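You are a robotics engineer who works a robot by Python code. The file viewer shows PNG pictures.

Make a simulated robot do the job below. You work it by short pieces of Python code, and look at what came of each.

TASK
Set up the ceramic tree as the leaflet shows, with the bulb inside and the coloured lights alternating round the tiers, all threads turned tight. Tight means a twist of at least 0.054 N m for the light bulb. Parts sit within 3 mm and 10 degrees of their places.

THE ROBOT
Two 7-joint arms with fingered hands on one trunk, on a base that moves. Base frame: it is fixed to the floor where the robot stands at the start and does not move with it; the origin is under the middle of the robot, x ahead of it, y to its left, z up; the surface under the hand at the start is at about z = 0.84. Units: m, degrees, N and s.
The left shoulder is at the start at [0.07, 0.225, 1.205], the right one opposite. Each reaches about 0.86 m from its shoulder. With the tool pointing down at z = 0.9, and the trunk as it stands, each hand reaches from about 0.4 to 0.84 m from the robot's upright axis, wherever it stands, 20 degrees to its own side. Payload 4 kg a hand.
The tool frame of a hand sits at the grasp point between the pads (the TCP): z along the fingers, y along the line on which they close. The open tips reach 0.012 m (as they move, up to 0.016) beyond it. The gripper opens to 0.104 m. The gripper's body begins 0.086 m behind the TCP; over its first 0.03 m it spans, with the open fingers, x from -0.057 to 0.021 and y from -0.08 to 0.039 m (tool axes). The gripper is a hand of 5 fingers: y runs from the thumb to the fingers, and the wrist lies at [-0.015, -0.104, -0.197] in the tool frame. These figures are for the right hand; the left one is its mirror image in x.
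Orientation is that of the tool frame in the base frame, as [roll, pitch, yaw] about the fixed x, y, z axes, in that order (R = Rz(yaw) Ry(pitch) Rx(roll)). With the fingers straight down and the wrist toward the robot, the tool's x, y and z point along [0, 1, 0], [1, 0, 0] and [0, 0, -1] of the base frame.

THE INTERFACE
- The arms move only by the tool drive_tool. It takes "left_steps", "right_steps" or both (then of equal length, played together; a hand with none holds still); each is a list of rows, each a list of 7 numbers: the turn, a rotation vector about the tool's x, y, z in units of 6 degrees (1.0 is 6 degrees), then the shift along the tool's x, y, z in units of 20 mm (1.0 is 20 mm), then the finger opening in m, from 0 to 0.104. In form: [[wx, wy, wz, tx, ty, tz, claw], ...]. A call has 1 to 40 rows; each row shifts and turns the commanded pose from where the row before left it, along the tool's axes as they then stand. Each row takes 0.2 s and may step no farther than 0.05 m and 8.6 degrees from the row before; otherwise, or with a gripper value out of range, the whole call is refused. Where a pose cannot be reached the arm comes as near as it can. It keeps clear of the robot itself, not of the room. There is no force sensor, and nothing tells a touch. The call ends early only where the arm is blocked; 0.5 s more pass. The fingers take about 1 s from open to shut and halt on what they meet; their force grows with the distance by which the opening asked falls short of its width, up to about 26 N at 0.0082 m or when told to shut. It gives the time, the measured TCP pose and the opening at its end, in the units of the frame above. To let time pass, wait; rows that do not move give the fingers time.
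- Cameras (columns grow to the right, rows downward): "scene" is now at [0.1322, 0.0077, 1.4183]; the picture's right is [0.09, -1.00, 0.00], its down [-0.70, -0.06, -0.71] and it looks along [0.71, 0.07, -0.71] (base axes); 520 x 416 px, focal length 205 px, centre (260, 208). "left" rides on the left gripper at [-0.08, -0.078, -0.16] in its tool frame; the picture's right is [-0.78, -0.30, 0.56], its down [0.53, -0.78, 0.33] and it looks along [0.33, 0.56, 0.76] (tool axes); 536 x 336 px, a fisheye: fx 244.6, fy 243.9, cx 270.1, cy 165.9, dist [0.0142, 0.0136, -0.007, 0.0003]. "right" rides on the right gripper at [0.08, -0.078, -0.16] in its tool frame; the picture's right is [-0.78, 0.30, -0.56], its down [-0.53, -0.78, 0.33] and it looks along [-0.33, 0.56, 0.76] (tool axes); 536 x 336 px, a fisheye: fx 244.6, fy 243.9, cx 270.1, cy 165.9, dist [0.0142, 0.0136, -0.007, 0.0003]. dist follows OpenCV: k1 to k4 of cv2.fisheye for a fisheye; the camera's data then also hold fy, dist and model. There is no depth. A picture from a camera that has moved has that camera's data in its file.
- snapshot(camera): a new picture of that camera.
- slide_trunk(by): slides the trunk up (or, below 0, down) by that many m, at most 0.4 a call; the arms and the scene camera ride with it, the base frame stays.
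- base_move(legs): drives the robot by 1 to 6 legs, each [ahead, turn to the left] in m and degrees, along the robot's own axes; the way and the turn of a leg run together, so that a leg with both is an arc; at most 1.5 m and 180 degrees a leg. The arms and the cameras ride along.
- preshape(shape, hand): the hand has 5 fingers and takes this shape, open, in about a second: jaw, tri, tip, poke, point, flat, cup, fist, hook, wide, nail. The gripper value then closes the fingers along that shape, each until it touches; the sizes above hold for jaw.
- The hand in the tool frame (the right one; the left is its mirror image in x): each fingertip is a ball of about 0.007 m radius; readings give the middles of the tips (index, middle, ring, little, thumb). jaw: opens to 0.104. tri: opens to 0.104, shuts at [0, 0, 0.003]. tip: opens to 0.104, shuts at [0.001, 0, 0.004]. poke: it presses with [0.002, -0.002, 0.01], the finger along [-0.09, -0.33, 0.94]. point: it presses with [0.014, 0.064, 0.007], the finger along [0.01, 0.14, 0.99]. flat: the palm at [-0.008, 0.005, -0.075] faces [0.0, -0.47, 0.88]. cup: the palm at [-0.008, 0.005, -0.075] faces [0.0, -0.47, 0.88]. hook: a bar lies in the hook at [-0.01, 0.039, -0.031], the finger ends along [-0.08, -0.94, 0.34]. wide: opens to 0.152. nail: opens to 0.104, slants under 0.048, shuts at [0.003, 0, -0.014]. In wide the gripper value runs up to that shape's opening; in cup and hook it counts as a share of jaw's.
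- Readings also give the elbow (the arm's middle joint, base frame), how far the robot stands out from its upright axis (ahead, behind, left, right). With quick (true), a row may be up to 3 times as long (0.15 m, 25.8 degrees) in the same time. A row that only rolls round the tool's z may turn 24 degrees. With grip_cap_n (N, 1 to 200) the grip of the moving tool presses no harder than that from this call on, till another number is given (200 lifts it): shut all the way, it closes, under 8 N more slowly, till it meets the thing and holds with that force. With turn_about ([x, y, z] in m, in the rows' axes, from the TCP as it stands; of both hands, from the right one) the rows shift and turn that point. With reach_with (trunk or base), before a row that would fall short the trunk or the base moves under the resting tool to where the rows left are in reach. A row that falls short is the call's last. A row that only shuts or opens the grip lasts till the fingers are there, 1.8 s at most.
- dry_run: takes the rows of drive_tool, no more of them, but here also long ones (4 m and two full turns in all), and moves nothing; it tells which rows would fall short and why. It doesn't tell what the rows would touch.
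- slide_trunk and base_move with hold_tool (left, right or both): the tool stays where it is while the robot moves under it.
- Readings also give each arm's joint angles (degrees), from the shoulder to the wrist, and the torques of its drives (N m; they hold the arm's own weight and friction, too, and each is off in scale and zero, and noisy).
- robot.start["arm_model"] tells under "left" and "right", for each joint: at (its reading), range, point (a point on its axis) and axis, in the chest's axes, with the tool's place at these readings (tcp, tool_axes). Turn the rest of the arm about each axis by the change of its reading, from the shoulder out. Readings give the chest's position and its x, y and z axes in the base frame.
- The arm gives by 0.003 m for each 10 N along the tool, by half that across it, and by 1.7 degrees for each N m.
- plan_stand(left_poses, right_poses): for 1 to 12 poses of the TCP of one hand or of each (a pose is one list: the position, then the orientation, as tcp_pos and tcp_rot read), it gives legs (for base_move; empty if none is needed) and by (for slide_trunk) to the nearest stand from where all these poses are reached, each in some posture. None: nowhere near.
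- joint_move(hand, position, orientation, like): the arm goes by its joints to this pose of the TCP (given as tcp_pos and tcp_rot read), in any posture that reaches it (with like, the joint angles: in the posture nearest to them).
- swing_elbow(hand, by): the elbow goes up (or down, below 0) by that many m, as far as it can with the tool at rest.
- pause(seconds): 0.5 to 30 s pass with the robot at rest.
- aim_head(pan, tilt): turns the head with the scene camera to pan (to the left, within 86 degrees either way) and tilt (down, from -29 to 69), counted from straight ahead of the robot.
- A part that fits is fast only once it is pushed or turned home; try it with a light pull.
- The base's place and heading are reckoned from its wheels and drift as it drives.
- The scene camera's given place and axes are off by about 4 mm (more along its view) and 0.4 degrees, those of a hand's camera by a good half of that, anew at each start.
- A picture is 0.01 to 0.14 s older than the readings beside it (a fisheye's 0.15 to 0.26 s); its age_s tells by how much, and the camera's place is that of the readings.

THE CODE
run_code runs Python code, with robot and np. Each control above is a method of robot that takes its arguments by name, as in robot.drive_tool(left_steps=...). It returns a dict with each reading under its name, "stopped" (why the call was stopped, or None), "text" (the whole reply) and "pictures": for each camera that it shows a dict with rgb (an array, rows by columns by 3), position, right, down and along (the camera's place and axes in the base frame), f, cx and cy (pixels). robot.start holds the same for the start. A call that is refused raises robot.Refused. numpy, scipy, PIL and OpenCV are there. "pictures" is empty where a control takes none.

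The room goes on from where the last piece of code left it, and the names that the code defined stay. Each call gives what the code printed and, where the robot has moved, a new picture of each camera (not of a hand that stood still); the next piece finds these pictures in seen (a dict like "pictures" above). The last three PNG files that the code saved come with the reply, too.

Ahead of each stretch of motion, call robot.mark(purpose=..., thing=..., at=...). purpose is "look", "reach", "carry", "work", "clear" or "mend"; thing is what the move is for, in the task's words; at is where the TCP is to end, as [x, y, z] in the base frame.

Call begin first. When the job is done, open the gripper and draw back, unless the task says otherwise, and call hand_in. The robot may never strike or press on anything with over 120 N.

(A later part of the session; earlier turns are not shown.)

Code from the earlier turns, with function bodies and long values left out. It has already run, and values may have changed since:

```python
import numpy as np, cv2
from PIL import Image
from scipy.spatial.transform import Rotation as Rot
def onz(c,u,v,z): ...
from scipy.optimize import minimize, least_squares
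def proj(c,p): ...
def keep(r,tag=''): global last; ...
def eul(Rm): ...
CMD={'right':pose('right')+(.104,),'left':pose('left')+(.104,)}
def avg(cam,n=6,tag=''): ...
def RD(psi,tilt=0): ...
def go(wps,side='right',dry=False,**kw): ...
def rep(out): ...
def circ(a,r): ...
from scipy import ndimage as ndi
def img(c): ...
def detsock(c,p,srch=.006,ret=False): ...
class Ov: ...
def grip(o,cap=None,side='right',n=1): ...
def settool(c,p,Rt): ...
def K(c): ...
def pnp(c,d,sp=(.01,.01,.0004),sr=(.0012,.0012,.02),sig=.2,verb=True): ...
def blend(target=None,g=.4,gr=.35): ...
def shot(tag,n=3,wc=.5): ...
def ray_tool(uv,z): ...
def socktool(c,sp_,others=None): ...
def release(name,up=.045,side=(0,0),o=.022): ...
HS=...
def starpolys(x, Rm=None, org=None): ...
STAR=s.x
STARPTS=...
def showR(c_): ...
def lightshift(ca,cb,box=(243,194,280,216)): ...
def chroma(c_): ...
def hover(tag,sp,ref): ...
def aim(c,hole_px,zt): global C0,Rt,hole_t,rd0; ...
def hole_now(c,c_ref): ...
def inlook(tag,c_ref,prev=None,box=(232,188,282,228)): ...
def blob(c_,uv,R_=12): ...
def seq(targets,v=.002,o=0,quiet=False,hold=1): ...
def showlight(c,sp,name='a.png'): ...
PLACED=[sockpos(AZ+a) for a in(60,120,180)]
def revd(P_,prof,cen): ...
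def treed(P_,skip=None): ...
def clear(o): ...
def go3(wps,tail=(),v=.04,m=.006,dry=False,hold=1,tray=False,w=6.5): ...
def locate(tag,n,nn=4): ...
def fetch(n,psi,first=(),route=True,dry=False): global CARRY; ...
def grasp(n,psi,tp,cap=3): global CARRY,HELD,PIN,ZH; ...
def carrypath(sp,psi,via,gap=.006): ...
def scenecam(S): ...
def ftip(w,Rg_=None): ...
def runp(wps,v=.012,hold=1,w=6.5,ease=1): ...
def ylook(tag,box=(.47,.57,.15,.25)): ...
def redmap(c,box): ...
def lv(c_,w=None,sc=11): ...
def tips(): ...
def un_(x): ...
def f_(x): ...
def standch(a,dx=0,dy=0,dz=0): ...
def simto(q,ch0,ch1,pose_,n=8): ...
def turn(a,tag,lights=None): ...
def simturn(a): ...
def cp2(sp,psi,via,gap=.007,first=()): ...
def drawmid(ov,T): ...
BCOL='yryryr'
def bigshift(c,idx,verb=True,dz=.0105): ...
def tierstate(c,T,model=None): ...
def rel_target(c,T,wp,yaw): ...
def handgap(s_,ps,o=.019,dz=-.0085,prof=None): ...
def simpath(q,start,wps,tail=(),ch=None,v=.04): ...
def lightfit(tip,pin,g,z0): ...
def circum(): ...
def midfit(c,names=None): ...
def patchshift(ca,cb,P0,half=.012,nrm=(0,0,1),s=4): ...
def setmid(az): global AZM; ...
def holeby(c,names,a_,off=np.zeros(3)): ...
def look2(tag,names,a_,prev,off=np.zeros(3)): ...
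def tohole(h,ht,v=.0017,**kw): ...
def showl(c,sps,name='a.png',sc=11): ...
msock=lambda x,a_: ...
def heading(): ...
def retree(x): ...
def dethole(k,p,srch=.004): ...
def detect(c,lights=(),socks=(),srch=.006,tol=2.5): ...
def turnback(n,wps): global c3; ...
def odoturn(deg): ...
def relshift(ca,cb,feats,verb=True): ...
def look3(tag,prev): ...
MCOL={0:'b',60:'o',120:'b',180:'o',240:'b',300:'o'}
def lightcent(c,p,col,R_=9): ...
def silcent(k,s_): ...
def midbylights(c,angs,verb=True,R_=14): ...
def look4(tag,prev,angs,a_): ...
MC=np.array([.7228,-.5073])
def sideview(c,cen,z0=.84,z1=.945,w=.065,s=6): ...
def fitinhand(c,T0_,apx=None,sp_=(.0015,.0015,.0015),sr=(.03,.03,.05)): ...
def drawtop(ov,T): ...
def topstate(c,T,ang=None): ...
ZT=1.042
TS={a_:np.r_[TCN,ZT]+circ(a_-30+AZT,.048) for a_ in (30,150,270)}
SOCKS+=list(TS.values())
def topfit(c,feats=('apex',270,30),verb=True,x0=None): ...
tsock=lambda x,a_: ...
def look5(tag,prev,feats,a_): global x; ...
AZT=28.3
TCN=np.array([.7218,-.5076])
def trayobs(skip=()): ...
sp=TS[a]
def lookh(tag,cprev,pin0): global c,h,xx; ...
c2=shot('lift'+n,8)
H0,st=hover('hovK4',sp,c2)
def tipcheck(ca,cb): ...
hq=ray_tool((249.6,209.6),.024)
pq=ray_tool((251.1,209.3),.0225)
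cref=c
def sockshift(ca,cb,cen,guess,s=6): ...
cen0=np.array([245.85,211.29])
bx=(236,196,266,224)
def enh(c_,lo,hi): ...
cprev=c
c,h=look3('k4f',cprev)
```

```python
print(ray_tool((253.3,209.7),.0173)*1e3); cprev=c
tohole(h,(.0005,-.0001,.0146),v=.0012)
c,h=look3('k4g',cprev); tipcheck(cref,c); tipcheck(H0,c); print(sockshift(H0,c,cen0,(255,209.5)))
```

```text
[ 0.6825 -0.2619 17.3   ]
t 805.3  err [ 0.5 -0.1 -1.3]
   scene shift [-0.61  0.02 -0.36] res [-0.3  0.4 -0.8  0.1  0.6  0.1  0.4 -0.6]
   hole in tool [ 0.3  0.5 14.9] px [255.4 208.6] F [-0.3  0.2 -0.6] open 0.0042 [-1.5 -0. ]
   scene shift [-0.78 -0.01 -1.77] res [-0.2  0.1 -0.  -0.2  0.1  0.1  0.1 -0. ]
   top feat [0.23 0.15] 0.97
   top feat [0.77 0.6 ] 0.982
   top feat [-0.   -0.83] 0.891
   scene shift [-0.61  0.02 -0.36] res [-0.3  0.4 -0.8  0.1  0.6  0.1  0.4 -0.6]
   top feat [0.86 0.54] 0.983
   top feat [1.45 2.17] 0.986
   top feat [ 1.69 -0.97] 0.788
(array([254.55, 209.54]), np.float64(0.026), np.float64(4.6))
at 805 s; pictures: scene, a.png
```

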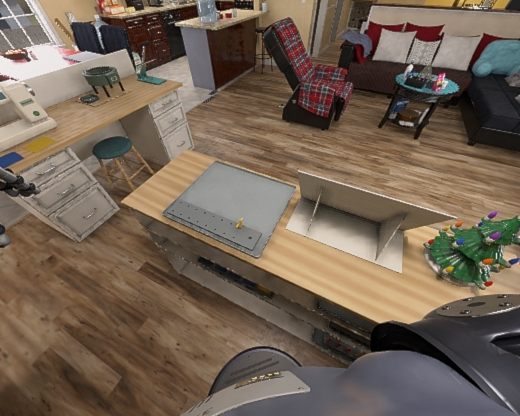

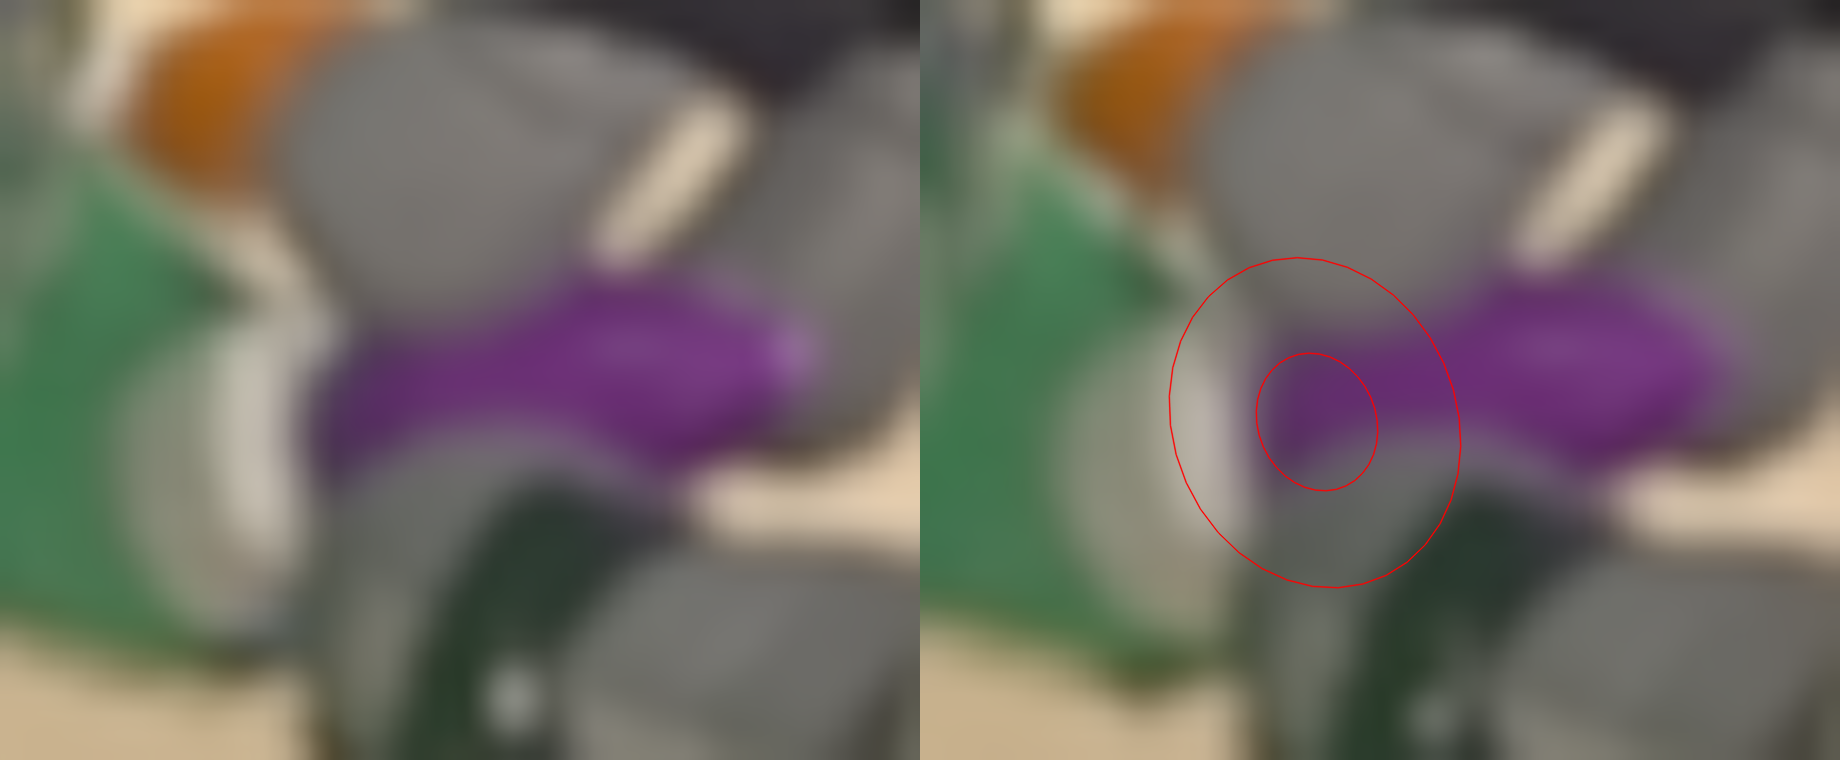

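```python
print(PLACED[-1])
c=release('purple light',up=.05,side=(-.004,-.008),o=.0175); CARRY=np.zeros((0,4))
PLACED.append(sp) if not isinstance(PLACED[-1],tuple) else print('tuple')
c=shot('doneK4',10); tipcheck(H0,c); x=topfit(c,('apex',))
showl(c,[TS[270],TS[150],TS[30]])
```

```text
[ 0.7642 -0.4839  1.042 ]
t 808.3  [ 0.7171 -0.5622  1.1063] 0.0187
   scene shift [-0.1  -0.61  1.82] res [ 0.6  1.2 -0.9 -0.4  0.2 -0.1 -0.  -0.7]
   top feat [0.88 0.87] 0.962
   top feat [1.55 1.36] 0.971
   top feat [ 1.8  -0.38] 0.88
top ['apex'] [ 0.7238 -0.5069  1.042 ] [0. 0. 0.] res [0. 0.]
at 808 s; pictures: scene, right, a.png
```

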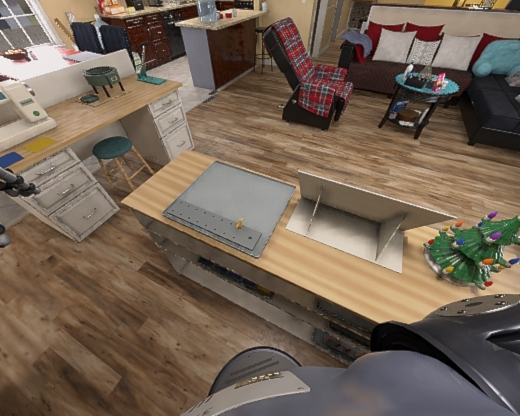

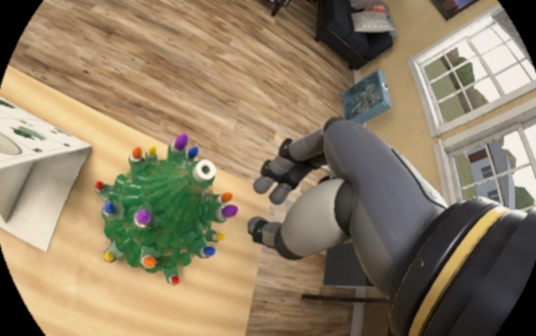

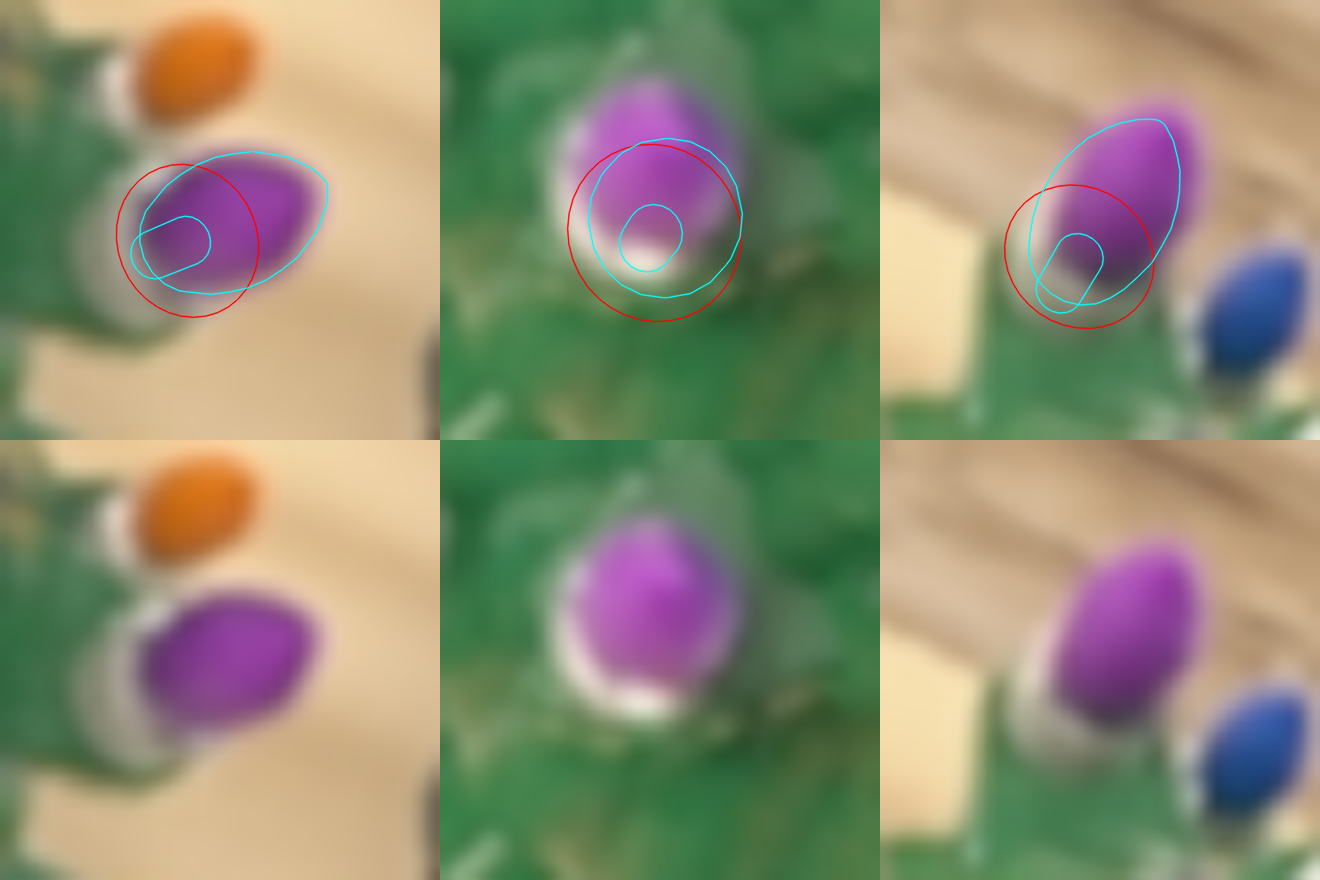

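```python
print(STAR, STARPTS.round(4))
Image.fromarray(Ov(c,(85,125,245,295),7,gamma=.9).im).save('a.png')
```

```text
[509.1796 217.7891  26.7382  24.1304   8.1239   8.9312   7.2081   8.8642   0.014    7.3604] [[0.5088 0.2175 0.905  0.004 ]
 [0.4888 0.2175 0.8905 0.004 ]
 [0.4965 0.2175 0.867  0.004 ]
 [0.5211 0.2175 0.867  0.004 ]
 [0.5288 0.2175 0.8905 0.004 ]
 [0.5088 0.2175 0.884  0.011 ]]
at 808 s; pictures: a.png
```

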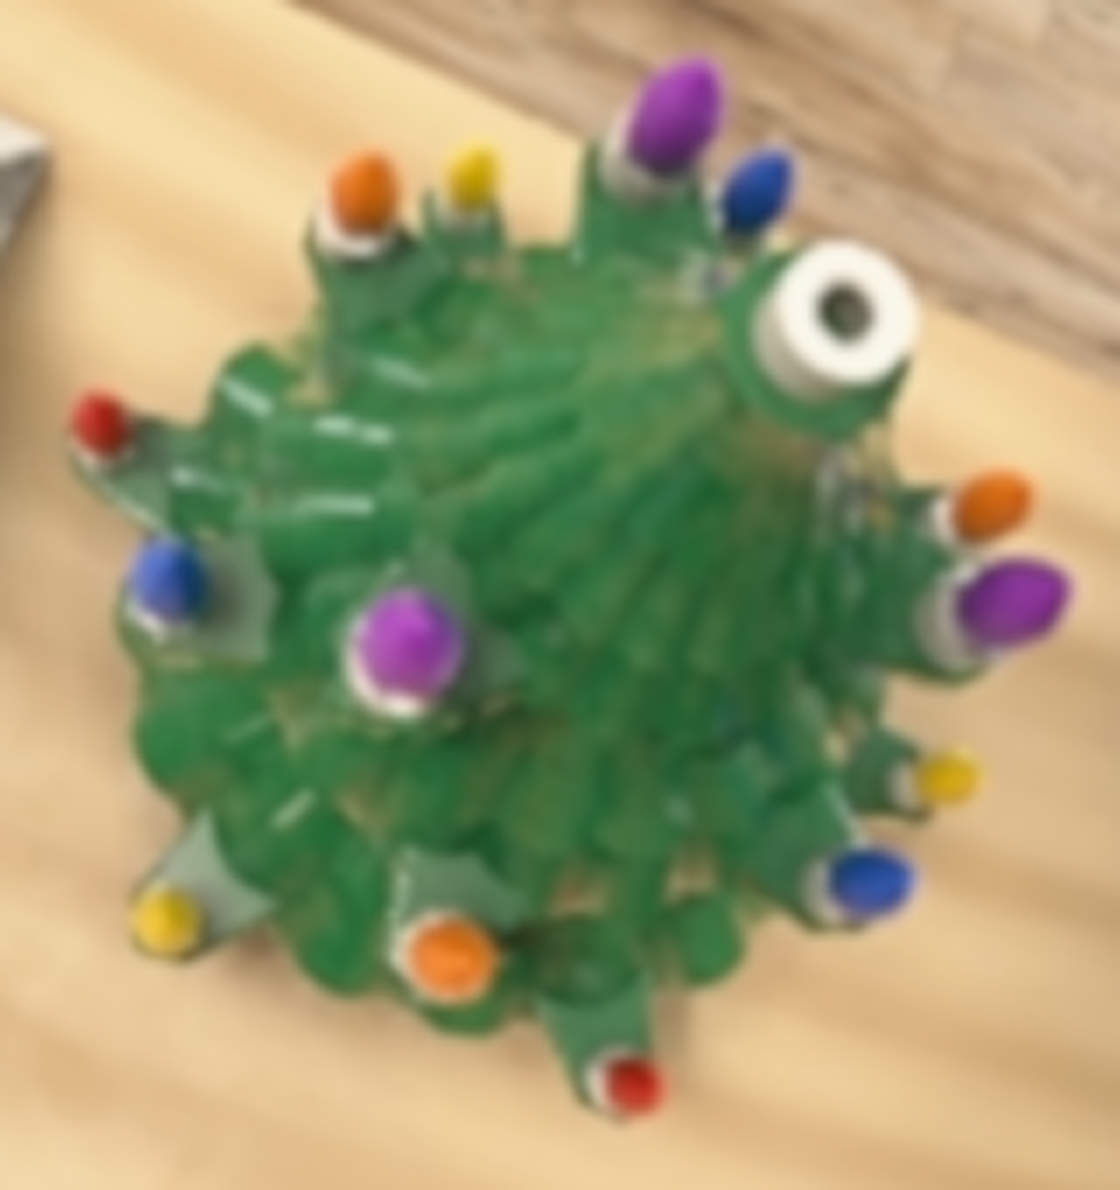

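```python
print(MCOL,BCOL,np.round(SOCKS,4))
xm=midbylights(c,[0,60,120,180,240,300],R_=11)
def topbylights(c,R_=16,verb=True,angs=(30,150,270)):
    k=K(c); uv=np.array([lightcent(c,TS[a_]+[0,0,.011],'p',R_) for a_ in angs]); M=np.array([circ(a_-30+AZT,.048) for a_ in angs]); ap=detsock(k,np.r_[TCN,ZT+.0657],.005)
    def f(y):
        Rm=Rot.from_rotvec(y[3:]).as_matrix()
        return np.r_[((np.array([silcent(k,s_) for s_ in M@Rm.T+y[:3]])-uv)/.4).ravel(),(proj(k,y[:3]+Rm@[0,0,.0657])-ap)/.2 if ap is not None else [],y[3:5]/.01,(y[2]-ZT)/.0015]
    x0=np.r_[TCN,ZT,0,0,0]; stp=np.array([2e-4]*3+[2e-3]*3); s=least_squares(f,x0,jac=lambda y:np.stack([(f(y+e)-f(y-e))/2/e.sum() for e in np.diag(stp)],1),x_scale=stp)
    if verb: print('top by lights',s.x[:3].round(4),np.degrees(s.x[3:]).round(2),'res',(s.fun[:-3]*.4).round(1))
    return s.x
xt=topbylights(c)
```

```text
{0: 'b', 60: 'o', 120: 'b', 180: 'o', 240: 'b', 300: 'o'} yryryr [[ 0.8063 -0.4575  0.9003]
 [ 0.7205 -0.4099  0.9003]
 [ 0.6364 -0.4604  0.9003]
 [ 0.6381 -0.5585  0.9003]
 [ 0.7239 -0.6061  0.9003]
 [ 0.808  -0.5556  0.9003]
 [ 0.7959 -0.5096  0.9745]
 [ 0.7613 -0.4452  0.9745]
 [ 0.6883 -0.4429  0.9745]
 [ 0.6497 -0.505   0.9745]
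 [ 0.6843 -0.5694  0.9745]
 [ 0.7573 -0.5717  0.9745]
 [ 0.7641 -0.4848  1.042 ]
 [ 0.681  -0.4824  1.042 ]
 [ 0.7204 -0.5556  1.042 ]]
mid by lights [ 0.7246 -0.5073  0.9747] [ 0.07 -0.04 -0.17] res [ 0.2 -0.3 -0.3  0.3  0.1 -0.1 -0.1 -0.4  0.5  0.2 -0.3  0.3]
top by lights [ 0.7239 -0.5071  1.0422] [-0.18 -0.14 -2.52] res [ 0.1  0.1 -0.1  0.1 -0.1 -0.2  0.  -0. ]
at 808 s; pictures: none, as the robot has not moved
```

```python
TCN=np.array([MC[0]-.0007,MC[1]+.0002]); AZT=25.9; ZT=1.042
for a_ in TS: TS[a_]=np.r_[TCN,ZT]+circ(a_-30+AZT,.048)
PLACED[-3:]=[TS[150],TS[30],TS[270]]; SOCKS[-3:]=[TS[30],TS[150],TS[270]] if isinstance(SOCKS,list) else np.array([TS[30],TS[150],TS[270]])
SKIP=None; CARRY=np.zeros((0,4))
SC=np.array([.5091,.2177,.8837]); PS=90.8
pg=SC+[0,0,.0062]
def starout(psi=PS): return [([.655,-.555,1.118],RD(5),.022),([.57,-.45,1.065],RD(28),.024),([.525,-.31,.975],RD(46),.026),([.518,-.05,.96],RD(52),.026),([.512,.13,.96],RD(78),.026),(pg+[0,-.012,.056],RD(psi),.026),(pg+[0,0,.04],RD(psi),.026)]
o,P_=simpath(last['right_joint angles'],CMD['right'],starout(),tail=[((pg,RD(PS),.024),.012)],v=.04); print(len(P_),rep(o)); print(o[-1]['q'].round(0), {k:round(v*1e3) for k,v in clear(o[-1]).items()})
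print(robot.start['arm_model']['right'].keys() if isinstance(robot.start['arm_model']['right'],dict) else robot.start['arm_model']['right'])
print([j['range'] for j in robot.start['arm_model']['right']['joints']] if 'joints' in robot.start['arm_model']['right'] else '')
print(HS.round(3))
```

```text
30 elb 42 fore 50 wr 54 cam 160 hand 58 tree 30 | err 0 17:51 31:142 -104:-53 82:137 -13:58 -60:21 -2:131 step 11
[ 48.  31. -64.  82.  56. -50.  -2.] {'up': 70, 'elb': 55, 'fore': 51, 'wr': 55, 'cam': 185, 'hand': 142, 'tree': 200}
dict_keys(['at', 'range', 'point', 'axis', 'slides', 'tcp', 'tool_axes'])

[[ 0.009  0.009  0.004  0.007]
 [ 0.01   0.02  -0.004  0.008]
 [ 0.012  0.031 -0.022  0.009]
 [ 0.012  0.03  -0.045  0.01 ]
 [ 0.012  0.028 -0.07   0.012]
 [-0.009  0.008  0.004  0.007]
 [-0.009  0.02  -0.004  0.008]
 [-0.008  0.033 -0.022  0.009]
 [-0.008  0.031 -0.045  0.01 ]
 [-0.008  0.028 -0.072  0.012]
 [-0.028  0.018 -0.022  0.01 ]
 [-0.027 -0.002 -0.04   0.009]
 [-0.028  0.025 -0.05   0.01 ]
 [-0.028  0.025 -0.074  0.012]
 [-0.046  0.012 -0.034  0.01 ]
 [-0.041 -0.004 -0.048  0.009]
 [-0.046  0.018 -0.08   0.012]
 [ 0.    -0.012  0.003  0.007]
 [ 0.    -0.022 -0.011  0.009]
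 [ 0.    -0.03  -0.03   0.011]
 [ 0.    -0.037 -0.052  0.014]
 [ 0.003 -0.035 -0.09   0.019]
 [ 0.005  0.    -0.11   0.02 ]
 [-0.038  0.    -0.11   0.02 ]
 [ 0.004 -0.035 -0.13   0.024]
 [-0.034 -0.035 -0.13   0.024]]
at 808 s; pictures: none, as the robot has not moved
```

```python
robot.mark(purpose='reach',thing='star',at=[float(v) for v in pg])
go3(starout(),v=.04,tray=('star',))
c=shot('prestar',10); d=detect(c,[],[],srch=.008,tol=3); tp=pnp(c,d,sp=(.005,.005,.0007)); c['tp']=tp; settool(c,*tp); cs0=c
print((socktool(c,SC)*1e3).round(1),eul(tp[1]))
k=K(c); u,v=proj(k,SC).round().astype(int); bs=(u-35,v-35,u+35,v+35)
def drawstar(ov,k,polys,col=(0,255,255)):
    for P_ in polys:
        h=cv2.convexHull(ov.px(proj(k,P_)).astype(np.float32))[:,0]; cv2.polylines(ov.im,[np.round(h*16).astype(np.int32)],True,col,1,cv2.LINE_AA,4)
ov=Ov(c,bs,12,gamma=.7); drawstar(ov,k,starpolys(STAR)); Image.fromarray(np.hstack([Ov(c,bs,12,gamma=.7).im,ov.im])).save('a.png')
```

```text
27 rows every row is in reach | elb 42 fore 51 wr 54 cam 160 hand 58 tree 30 | err 0 17:51 32:142 -104:-53 87:137 -13:58 -60:21 0:131 step 11
   nearest thing 18 mm (5, (np.int64(5), np.int64(0))) lowest knuckle 0.9189 cam [0.429 0.138 1.09 ]
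t 813.9  pos [0.5104 0.2181 0.9289] err [ 1.3  0.4 -1. ] open 0.0263 q [53.3, 33.3, -66.9, 87.0, 59.1, -52.3, 1.7]
pnp n 15 d mm [-1.   0.3  0.9] deg [-0.01 -0.02 -0.1 ] rms px 0.1
[ 0.2 -1.  47.1] [-179.9126   -0.0365 -179.3043]
at 814 s; pictures: scene, right, a.png
```

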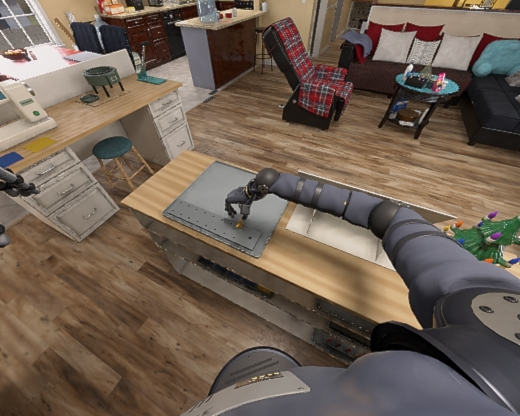

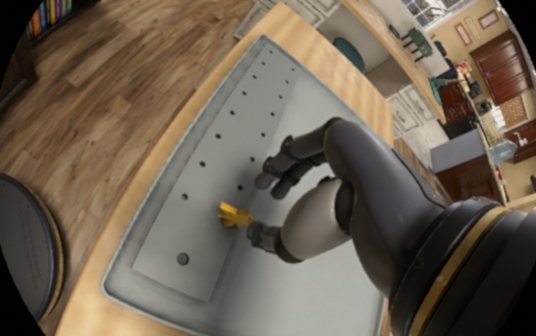

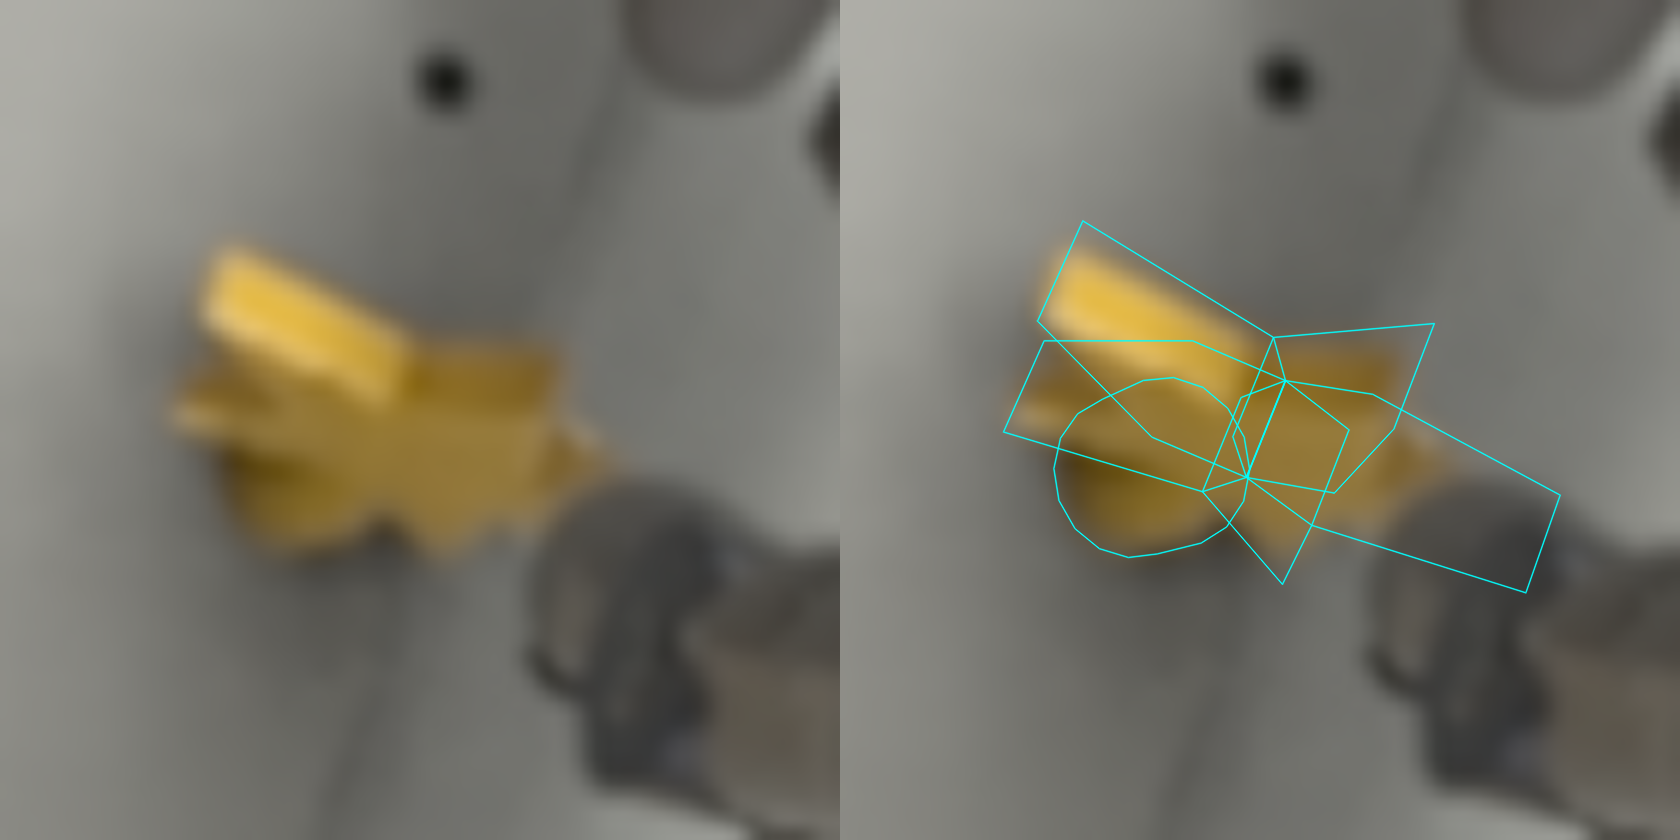

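```python
def starcorner(x,i,s):
    cx,cy,zc,R_,r_,t,yw=x[:7]; a=np.radians(90+36*i); rr=R_ if i%2==0 else r_
    return (np.array([rr*np.cos(a),s*t/2,rr*np.sin(a)+zc])*1e-3)@Rot.from_rotvec([0,0,yw]).as_matrix().T+np.array([cx,cy,857.2])*1e-3
obs={(2,1):(228,247),(2,-1):(200,320),(1,1):(412,342),(1,-1):(388,405),(0,1):(567,345),(0,-1):(545,415),(4,-1):(170,420),(6,-1):(440,565)}
tp_=lambda q,b=bs,sc=12:np.array([b[0]+q[0]/sc-.5,b[1]+q[1]/sc-.5])
foot=[(292,560),(250,535),(222,480),(335,548)]
def f(x):
    r=[proj(k,starcorner(x,*i))-tp_(q) for i,q in obs.items()]
    rf=[np.linalg.norm(onz(k,*tp_(q),.8572)[:2]*1e3-x[:2])-x[7] for q in foot]
    return np.r_[np.concatenate(r)/.6,np.array(rf)/.4,(x[0]-508.2)/.6,(x[1]-217.5)/.6]
s=least_squares(f,[509,217.7,26,23,8,6,0.01,6.5]); XS=s.x; print(XS.round(2),np.degrees(XS[6]),s.fun.round(1))
ST2=np.r_[XS[:6],XS[7],8.,XS[6],XS[7]]
ov=Ov(c,bs,12,gamma=.7); drawstar(ov,k,starpolys(ST2))
L=avg('left',12,'sL'); S=avg('scene',12,'sS'); uL=proj(K(L),SC).round().astype(int); uS=proj(K(S),SC).round().astype(int)
o2=Ov(S,(uS[0]-14,uS[1]-14,uS[0]+14,uS[1]+14),30,gamma=.7); o3=Ov(L,(uL[0]-14,uL[1]-14,uL[0]+14,uL[1]+14),30,gamma=.7)
Image.fromarray(ov.im).save('a.png'); Image.fromarray(np.hstack([o2.im,o3.im])).save('b.png')
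```

```text
[509.31 217.96  24.44  23.51  11.36   5.84   0.03   7.16] 1.7193359694155346 [ 0.3  0.5  0.2 -0.5 -0.2 -0.1 -0.5  0.3  0.6  0.3  0.1  0.1 -0.2  0.4  0.   0.1  0.9 -0.6 -1.   0.6  1.9  0.8]
at 814 s; pictures: a.png, b.png
```

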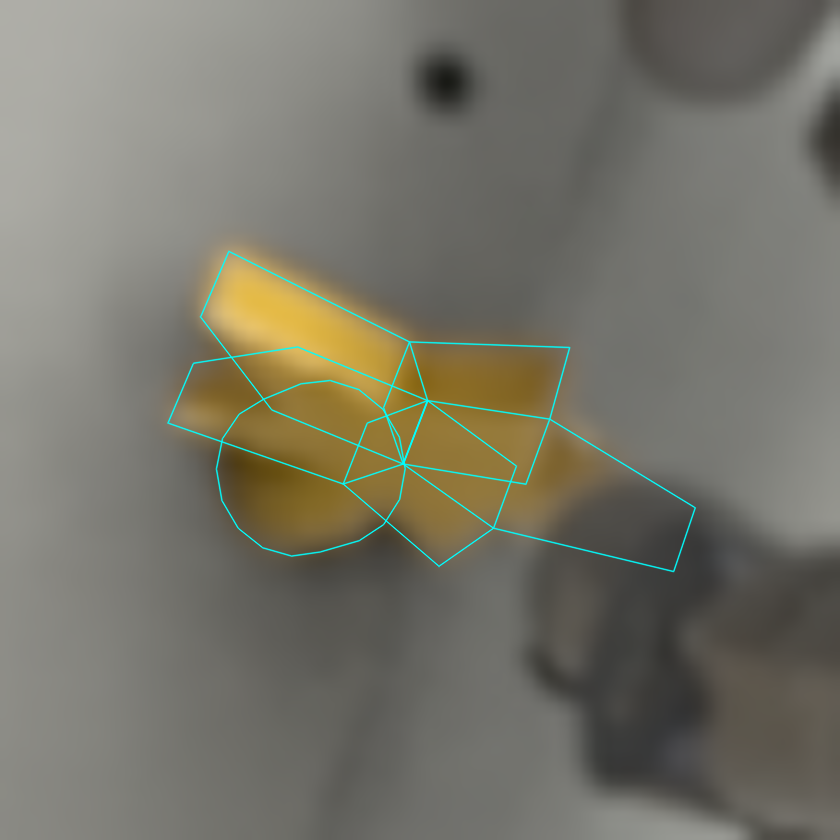

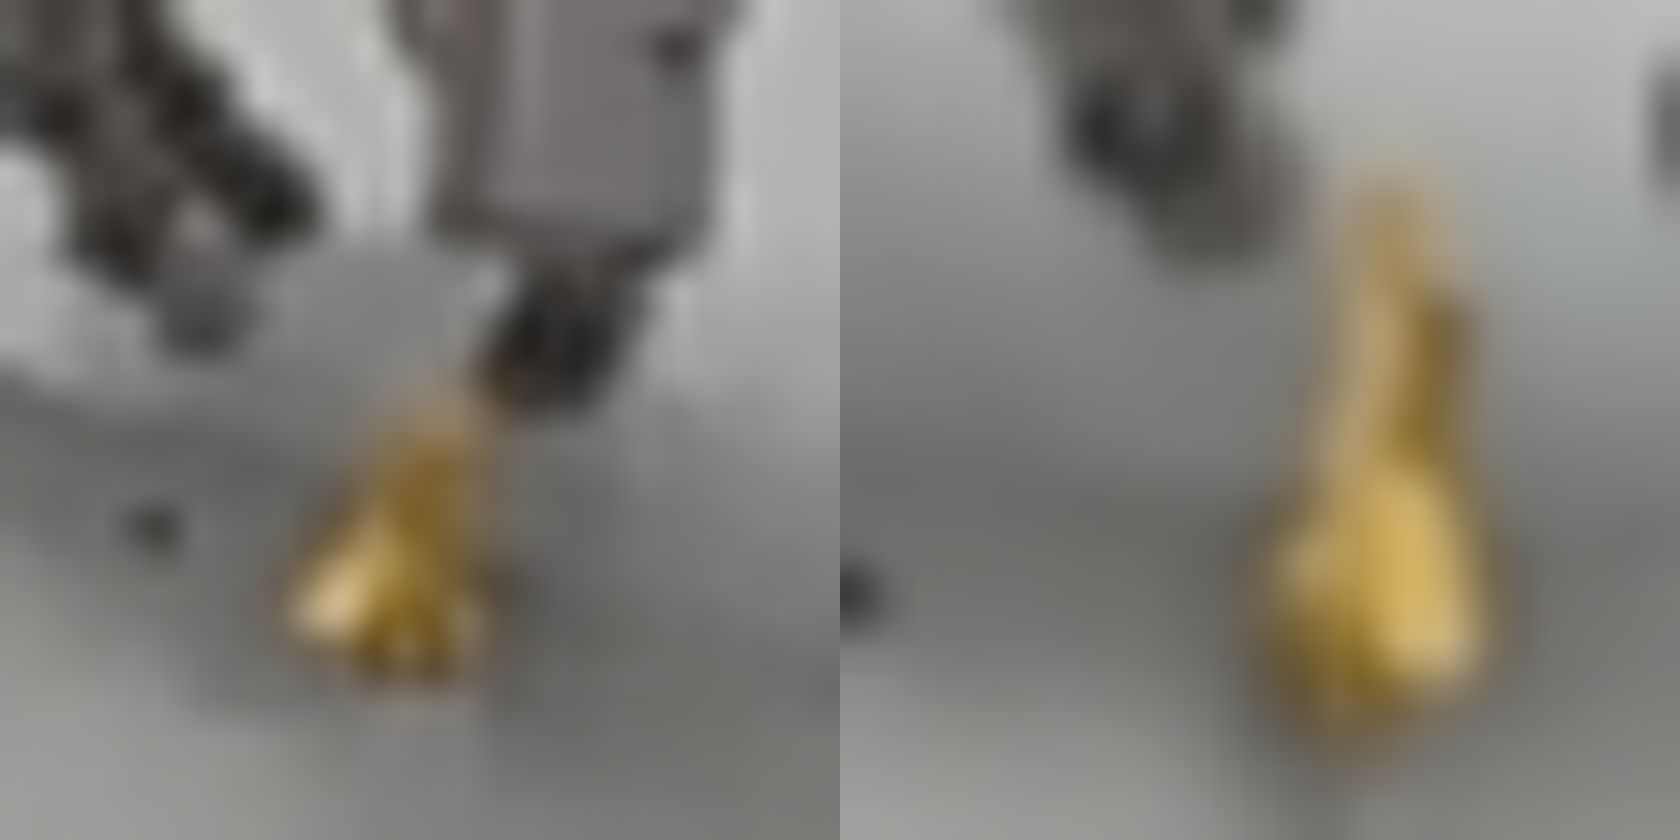

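```python
print((np.array(last['right_fingertips'])*1e3).round(1))
SC=np.array([.5091,.2178,.8816]); PS=91.5; Rg=RD(PS); SOFF=np.array([0,.0002,.0055]); pg=SC-Rg@SOFF
robot.mark(purpose='reach',thing='star',at=[float(v) for v in pg])
blend(cs0['tp'],.6,.4)
go3([(pg,Rg,.02)],v=.012)
def locstar(tag,nn=8):
    c=shot(tag,nn); d=detect(c,[],[]); tp=pnp(c,d,sp=(.005,.005,.0007)); c['tp']=tp; settool(c,*tp); e=socktool(c,SC); print('star in tool',(e*1e3).round(1),'psi',(eul(tp[1])[2]-90)%360,(np.array(last['right_fingertips'])[[0,1,4]]*1e3).round(1).tolist(),last['right_opening']); return c,e
cs1,e=locstar('openstar')
bs=(222,170,298,240); ov=Ov(cs1,bs,11,gamma=.6); drawstar(ov,K(cs1),starpolys(ST2)); Image.fromarray(np.hstack([Ov(cs1,bs,11,gamma=.6).im,ov.im])).save('a.png')
```

```text
[[  9.3  19.8   4.8]
 [ -9.7  19.9   4.3]
 [-25.3  -6.3 -56.3]
 [-36.5  -9.3 -61.8]
 [ -0.2 -19.8   2.7]]
7 rows every row is in reach | elb 44 fore 48 wr 53 cam 179 hand 131 tree 200 | err 0 50:53 32:33 -68:-67 82:87 59:59 -52:-47 -2:2 step 1
t 815.6  pos [0.5089 0.2161 0.8867] err [-0.2 -1.5 -0.4] open 0.0197 q [50.0, 31.8, -67.8, 82.1, 59.0, -47.4, -2.6]
pnp n 13 d mm [-0.7 -0.5  0.1] deg [ 0.01  0.   -0.17] rms px 0.08
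star in tool [-0.6  1.4  5.1] psi 91.53155599149068 [[9.1, 17.2, 4.4], [-8.4, 16.9, 4.2], [-0.2, -17.7, 3.0]] 0.0197
at 816 s; pictures: scene, right, a.png
```

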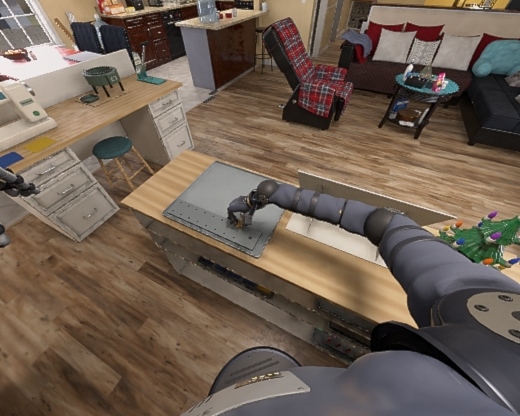

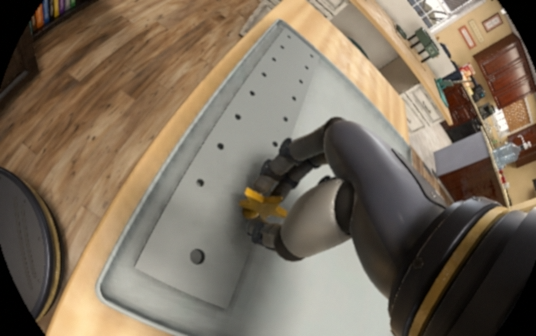

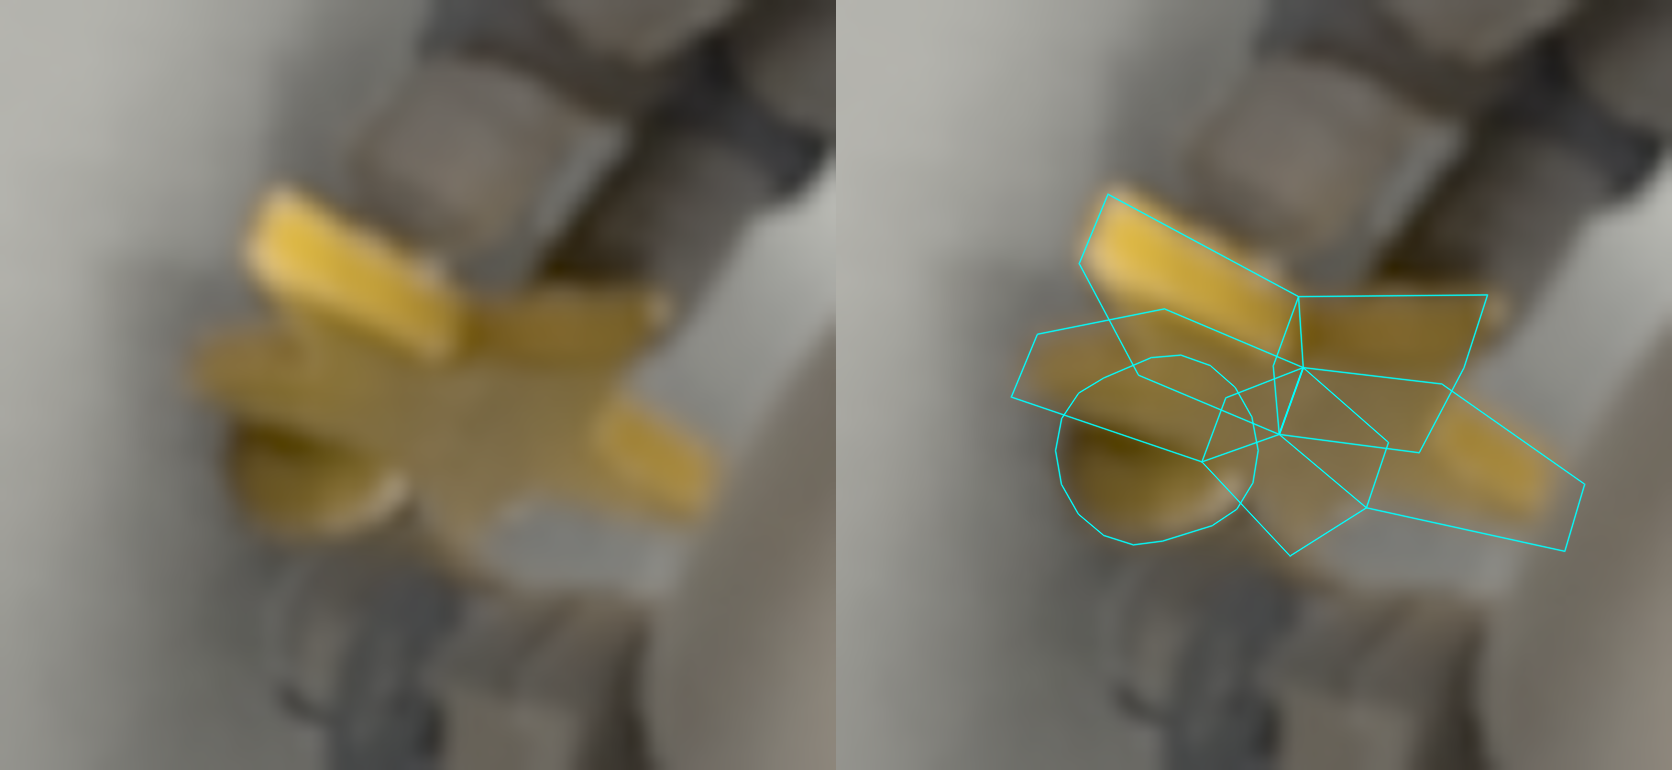

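```python
obs1={(2,1):(275,190),(2,-1):(245,255),(0,1):(668,290),(0,-1):(650,350),(8,1):(720,470),(8,-1):(700,520),(4,-1):(186,385),(1,1):(465,298),(1,-1):(440,360)}
foot1=[(228,470),(255,520),(300,540),(360,528),(405,490)]
k0,k1=K(cs0),K(cs1); b0=tuple(np.r_[proj(k0,np.array([.5091,.2177,.8837])).round().astype(int)-35]); b1=(222,170)
def f(x):
    r=[proj(k0,starcorner(x,*i))-tp_(q,b0,12) for i,q in obs.items()]+[proj(k1,starcorner(x,*i))-tp_(q,b1,11) for i,q in obs1.items()]
    rf=[np.linalg.norm(onz(k0,*tp_(q,b0,12),.8572)[:2]*1e3-x[:2])-x[7] for q in foot]+[np.linalg.norm(onz(k1,*tp_(q,b1,11),.8572)[:2]*1e3-x[:2])-x[7] for q in foot1]
    return np.r_[np.concatenate(r)/.6,np.array(rf)/.4,(x[0]-508.2)/.6,(x[1]-217.5)/.6]
s=least_squares(f,XS); XS=s.x; print(XS.round(2),np.degrees(XS[6]),s.fun.round(1)); ST2=np.r_[XS[:6],XS[7],8.,XS[6],XS[7]]
SC=np.array([XS[0],XS[1],857.2+XS[2]])*1e-3; e=socktool(cs1,SC); print(e*1e3)
seq([CMD['right'][0]+Rg@(np.r_[e[:2],0]-[0,-.0001,0])*.85],o=.015,hold=1)
cs2,e=locstar('openstar2',6)
if abs(e[1])<.001:
    grip(0,cap=7); cs3,e3=locstar('closedstar')
    ov=Ov(cs3,bs,11,gamma=.6); drawstar(ov,K(cs3),starpolys(ST2)); Image.fromarray(np.hstack([Ov(cs2,bs,11,gamma=.6).im,ov.im])).save('a.png')
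```

```text
[509.79 219.44  22.64  23.17  10.26   5.56   0.04   8.35] 2.354714850583654 [ 0.9  0.3  1.2 -1.2  0.1 -0.2  0.2 -0.3  0.1 -0.7 -0.  -1.4  0.8 -0.7  0.3 -1.8 -0.   0.6  0.6  0.7 -3.4 -0.2 -3.9  1.1  3.3  0.2  3.6  2.3 -0.6  0.6 -0.5
 -0.1 -0.2  0.4  1.   0.3 -0.8 -1.  -0.9 -0.  -0.9 -0.8  3.1  2.6  3.2]
[-1.3669  3.0154  6.8114]
t 816.3  pos [0.51   0.2193 0.8876] err [-0.1 -1.   0.5]
pnp n 13 d mm [-0.4 -0.8 -0.6] deg [-0.02 -0.   -0.19] rms px 0.07
star in tool [0.6 0.2 7.1] psi 91.44188262536568 [[9.4, 14.3, 3.6], [-9.2, 15.0, 4.1], [0.6, -15.3, 3.3]] 0.0148
t 817.6 open 0.0016 tips [[8.7, 6.8, 4.2], [-8.6, 9.0, 4.1], [0.2, -8.9, 2.8]] 
pnp n 13 d mm [-0.4 -0.7 -0.5] deg [-0.01 -0.   -0.17] rms px 0.07
star in tool [0.6 0.3 7.2] psi 91.46653789315673 [[8.7, 6.8, 4.2], [-8.6, 9.0, 4.1], [0.2, -8.9, 2.8]] 0.0016
at 818 s; pictures: scene, right, a.png
```

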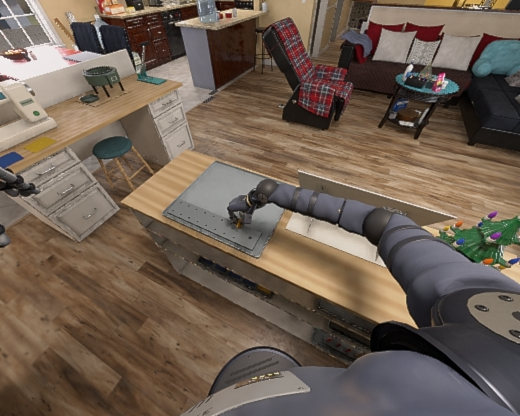

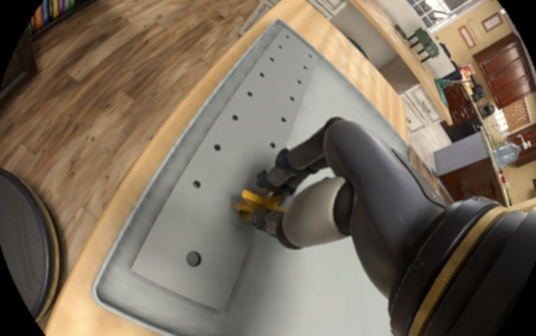

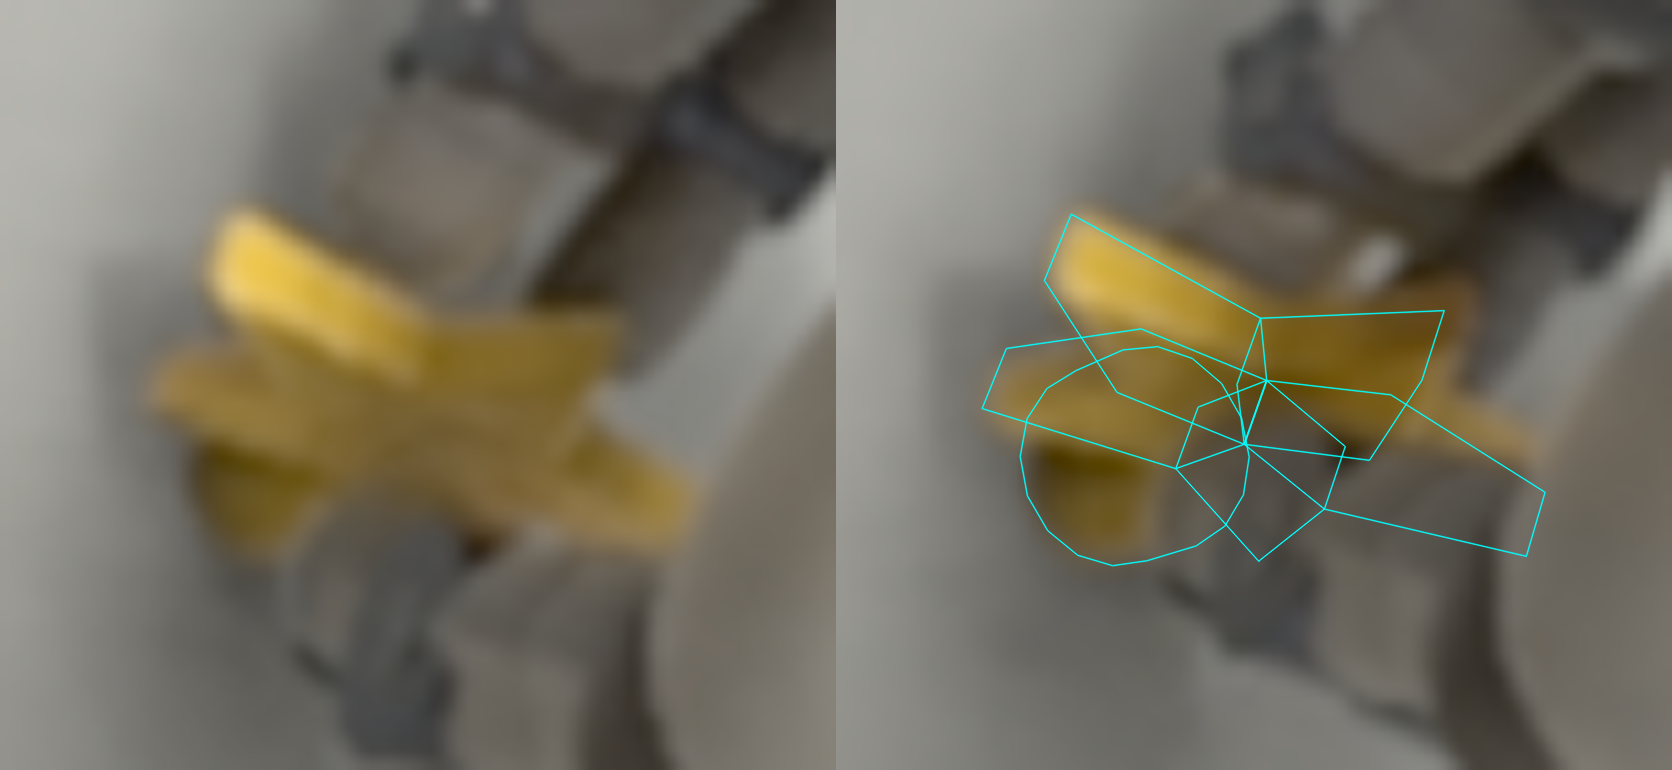

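```python
APEX=np.r_[TCN,ZT+.0657]; DEST=APEX+[0,0,.030]
robot.mark(purpose='carry',thing='star',at=[float(v) for v in DEST])
go([(CMD['right'][0]+[0,0,.04],Rg,0)],v=.011)
cs4=shot('liftstar',12); print((np.array(last['right_fingertips'])[[0,1,4]]*1e3).round(1).tolist(),last['right_opening'])
L=avg('left',12,'sL2'); S=avg('scene',12,'sS2'); pc=SC+[0,0,.035]; uL=proj(K(L),pc).round().astype(int); uS=proj(K(S),pc).round().astype(int)
o2=Ov(S,(uS[0]-16,uS[1]-16,uS[0]+16,uS[1]+16),24,gamma=.7); o3=Ov(L,(uL[0]-16,uL[1]-16,uL[0]+20,uL[1]+16),24,gamma=.7)
Image.fromarray(np.hstack([Ov(cs3,bs,11,gamma=.6).im,Ov(cs4,bs,11,gamma=.6).im])).save('a.png'); Image.fromarray(np.hstack([o2.im,o3.im])).save('b.png')
```

```text
t 819.2 stopped None pos [0.5112 0.2198 0.9275] err mm [ 1.  -0.5  0.4] deg [-0.   0.1  0.2] open 0.0007 q [52.8, 33.0, -66.3, 86.0, 60.0, -52.1, -0.5]
[[8.7, 6.8, 4.2], [-8.6, 9.0, 4.1], [0.2, -8.9, 2.8]] 0.0007
at 819 s; pictures: scene, right, a.png, b.png
```

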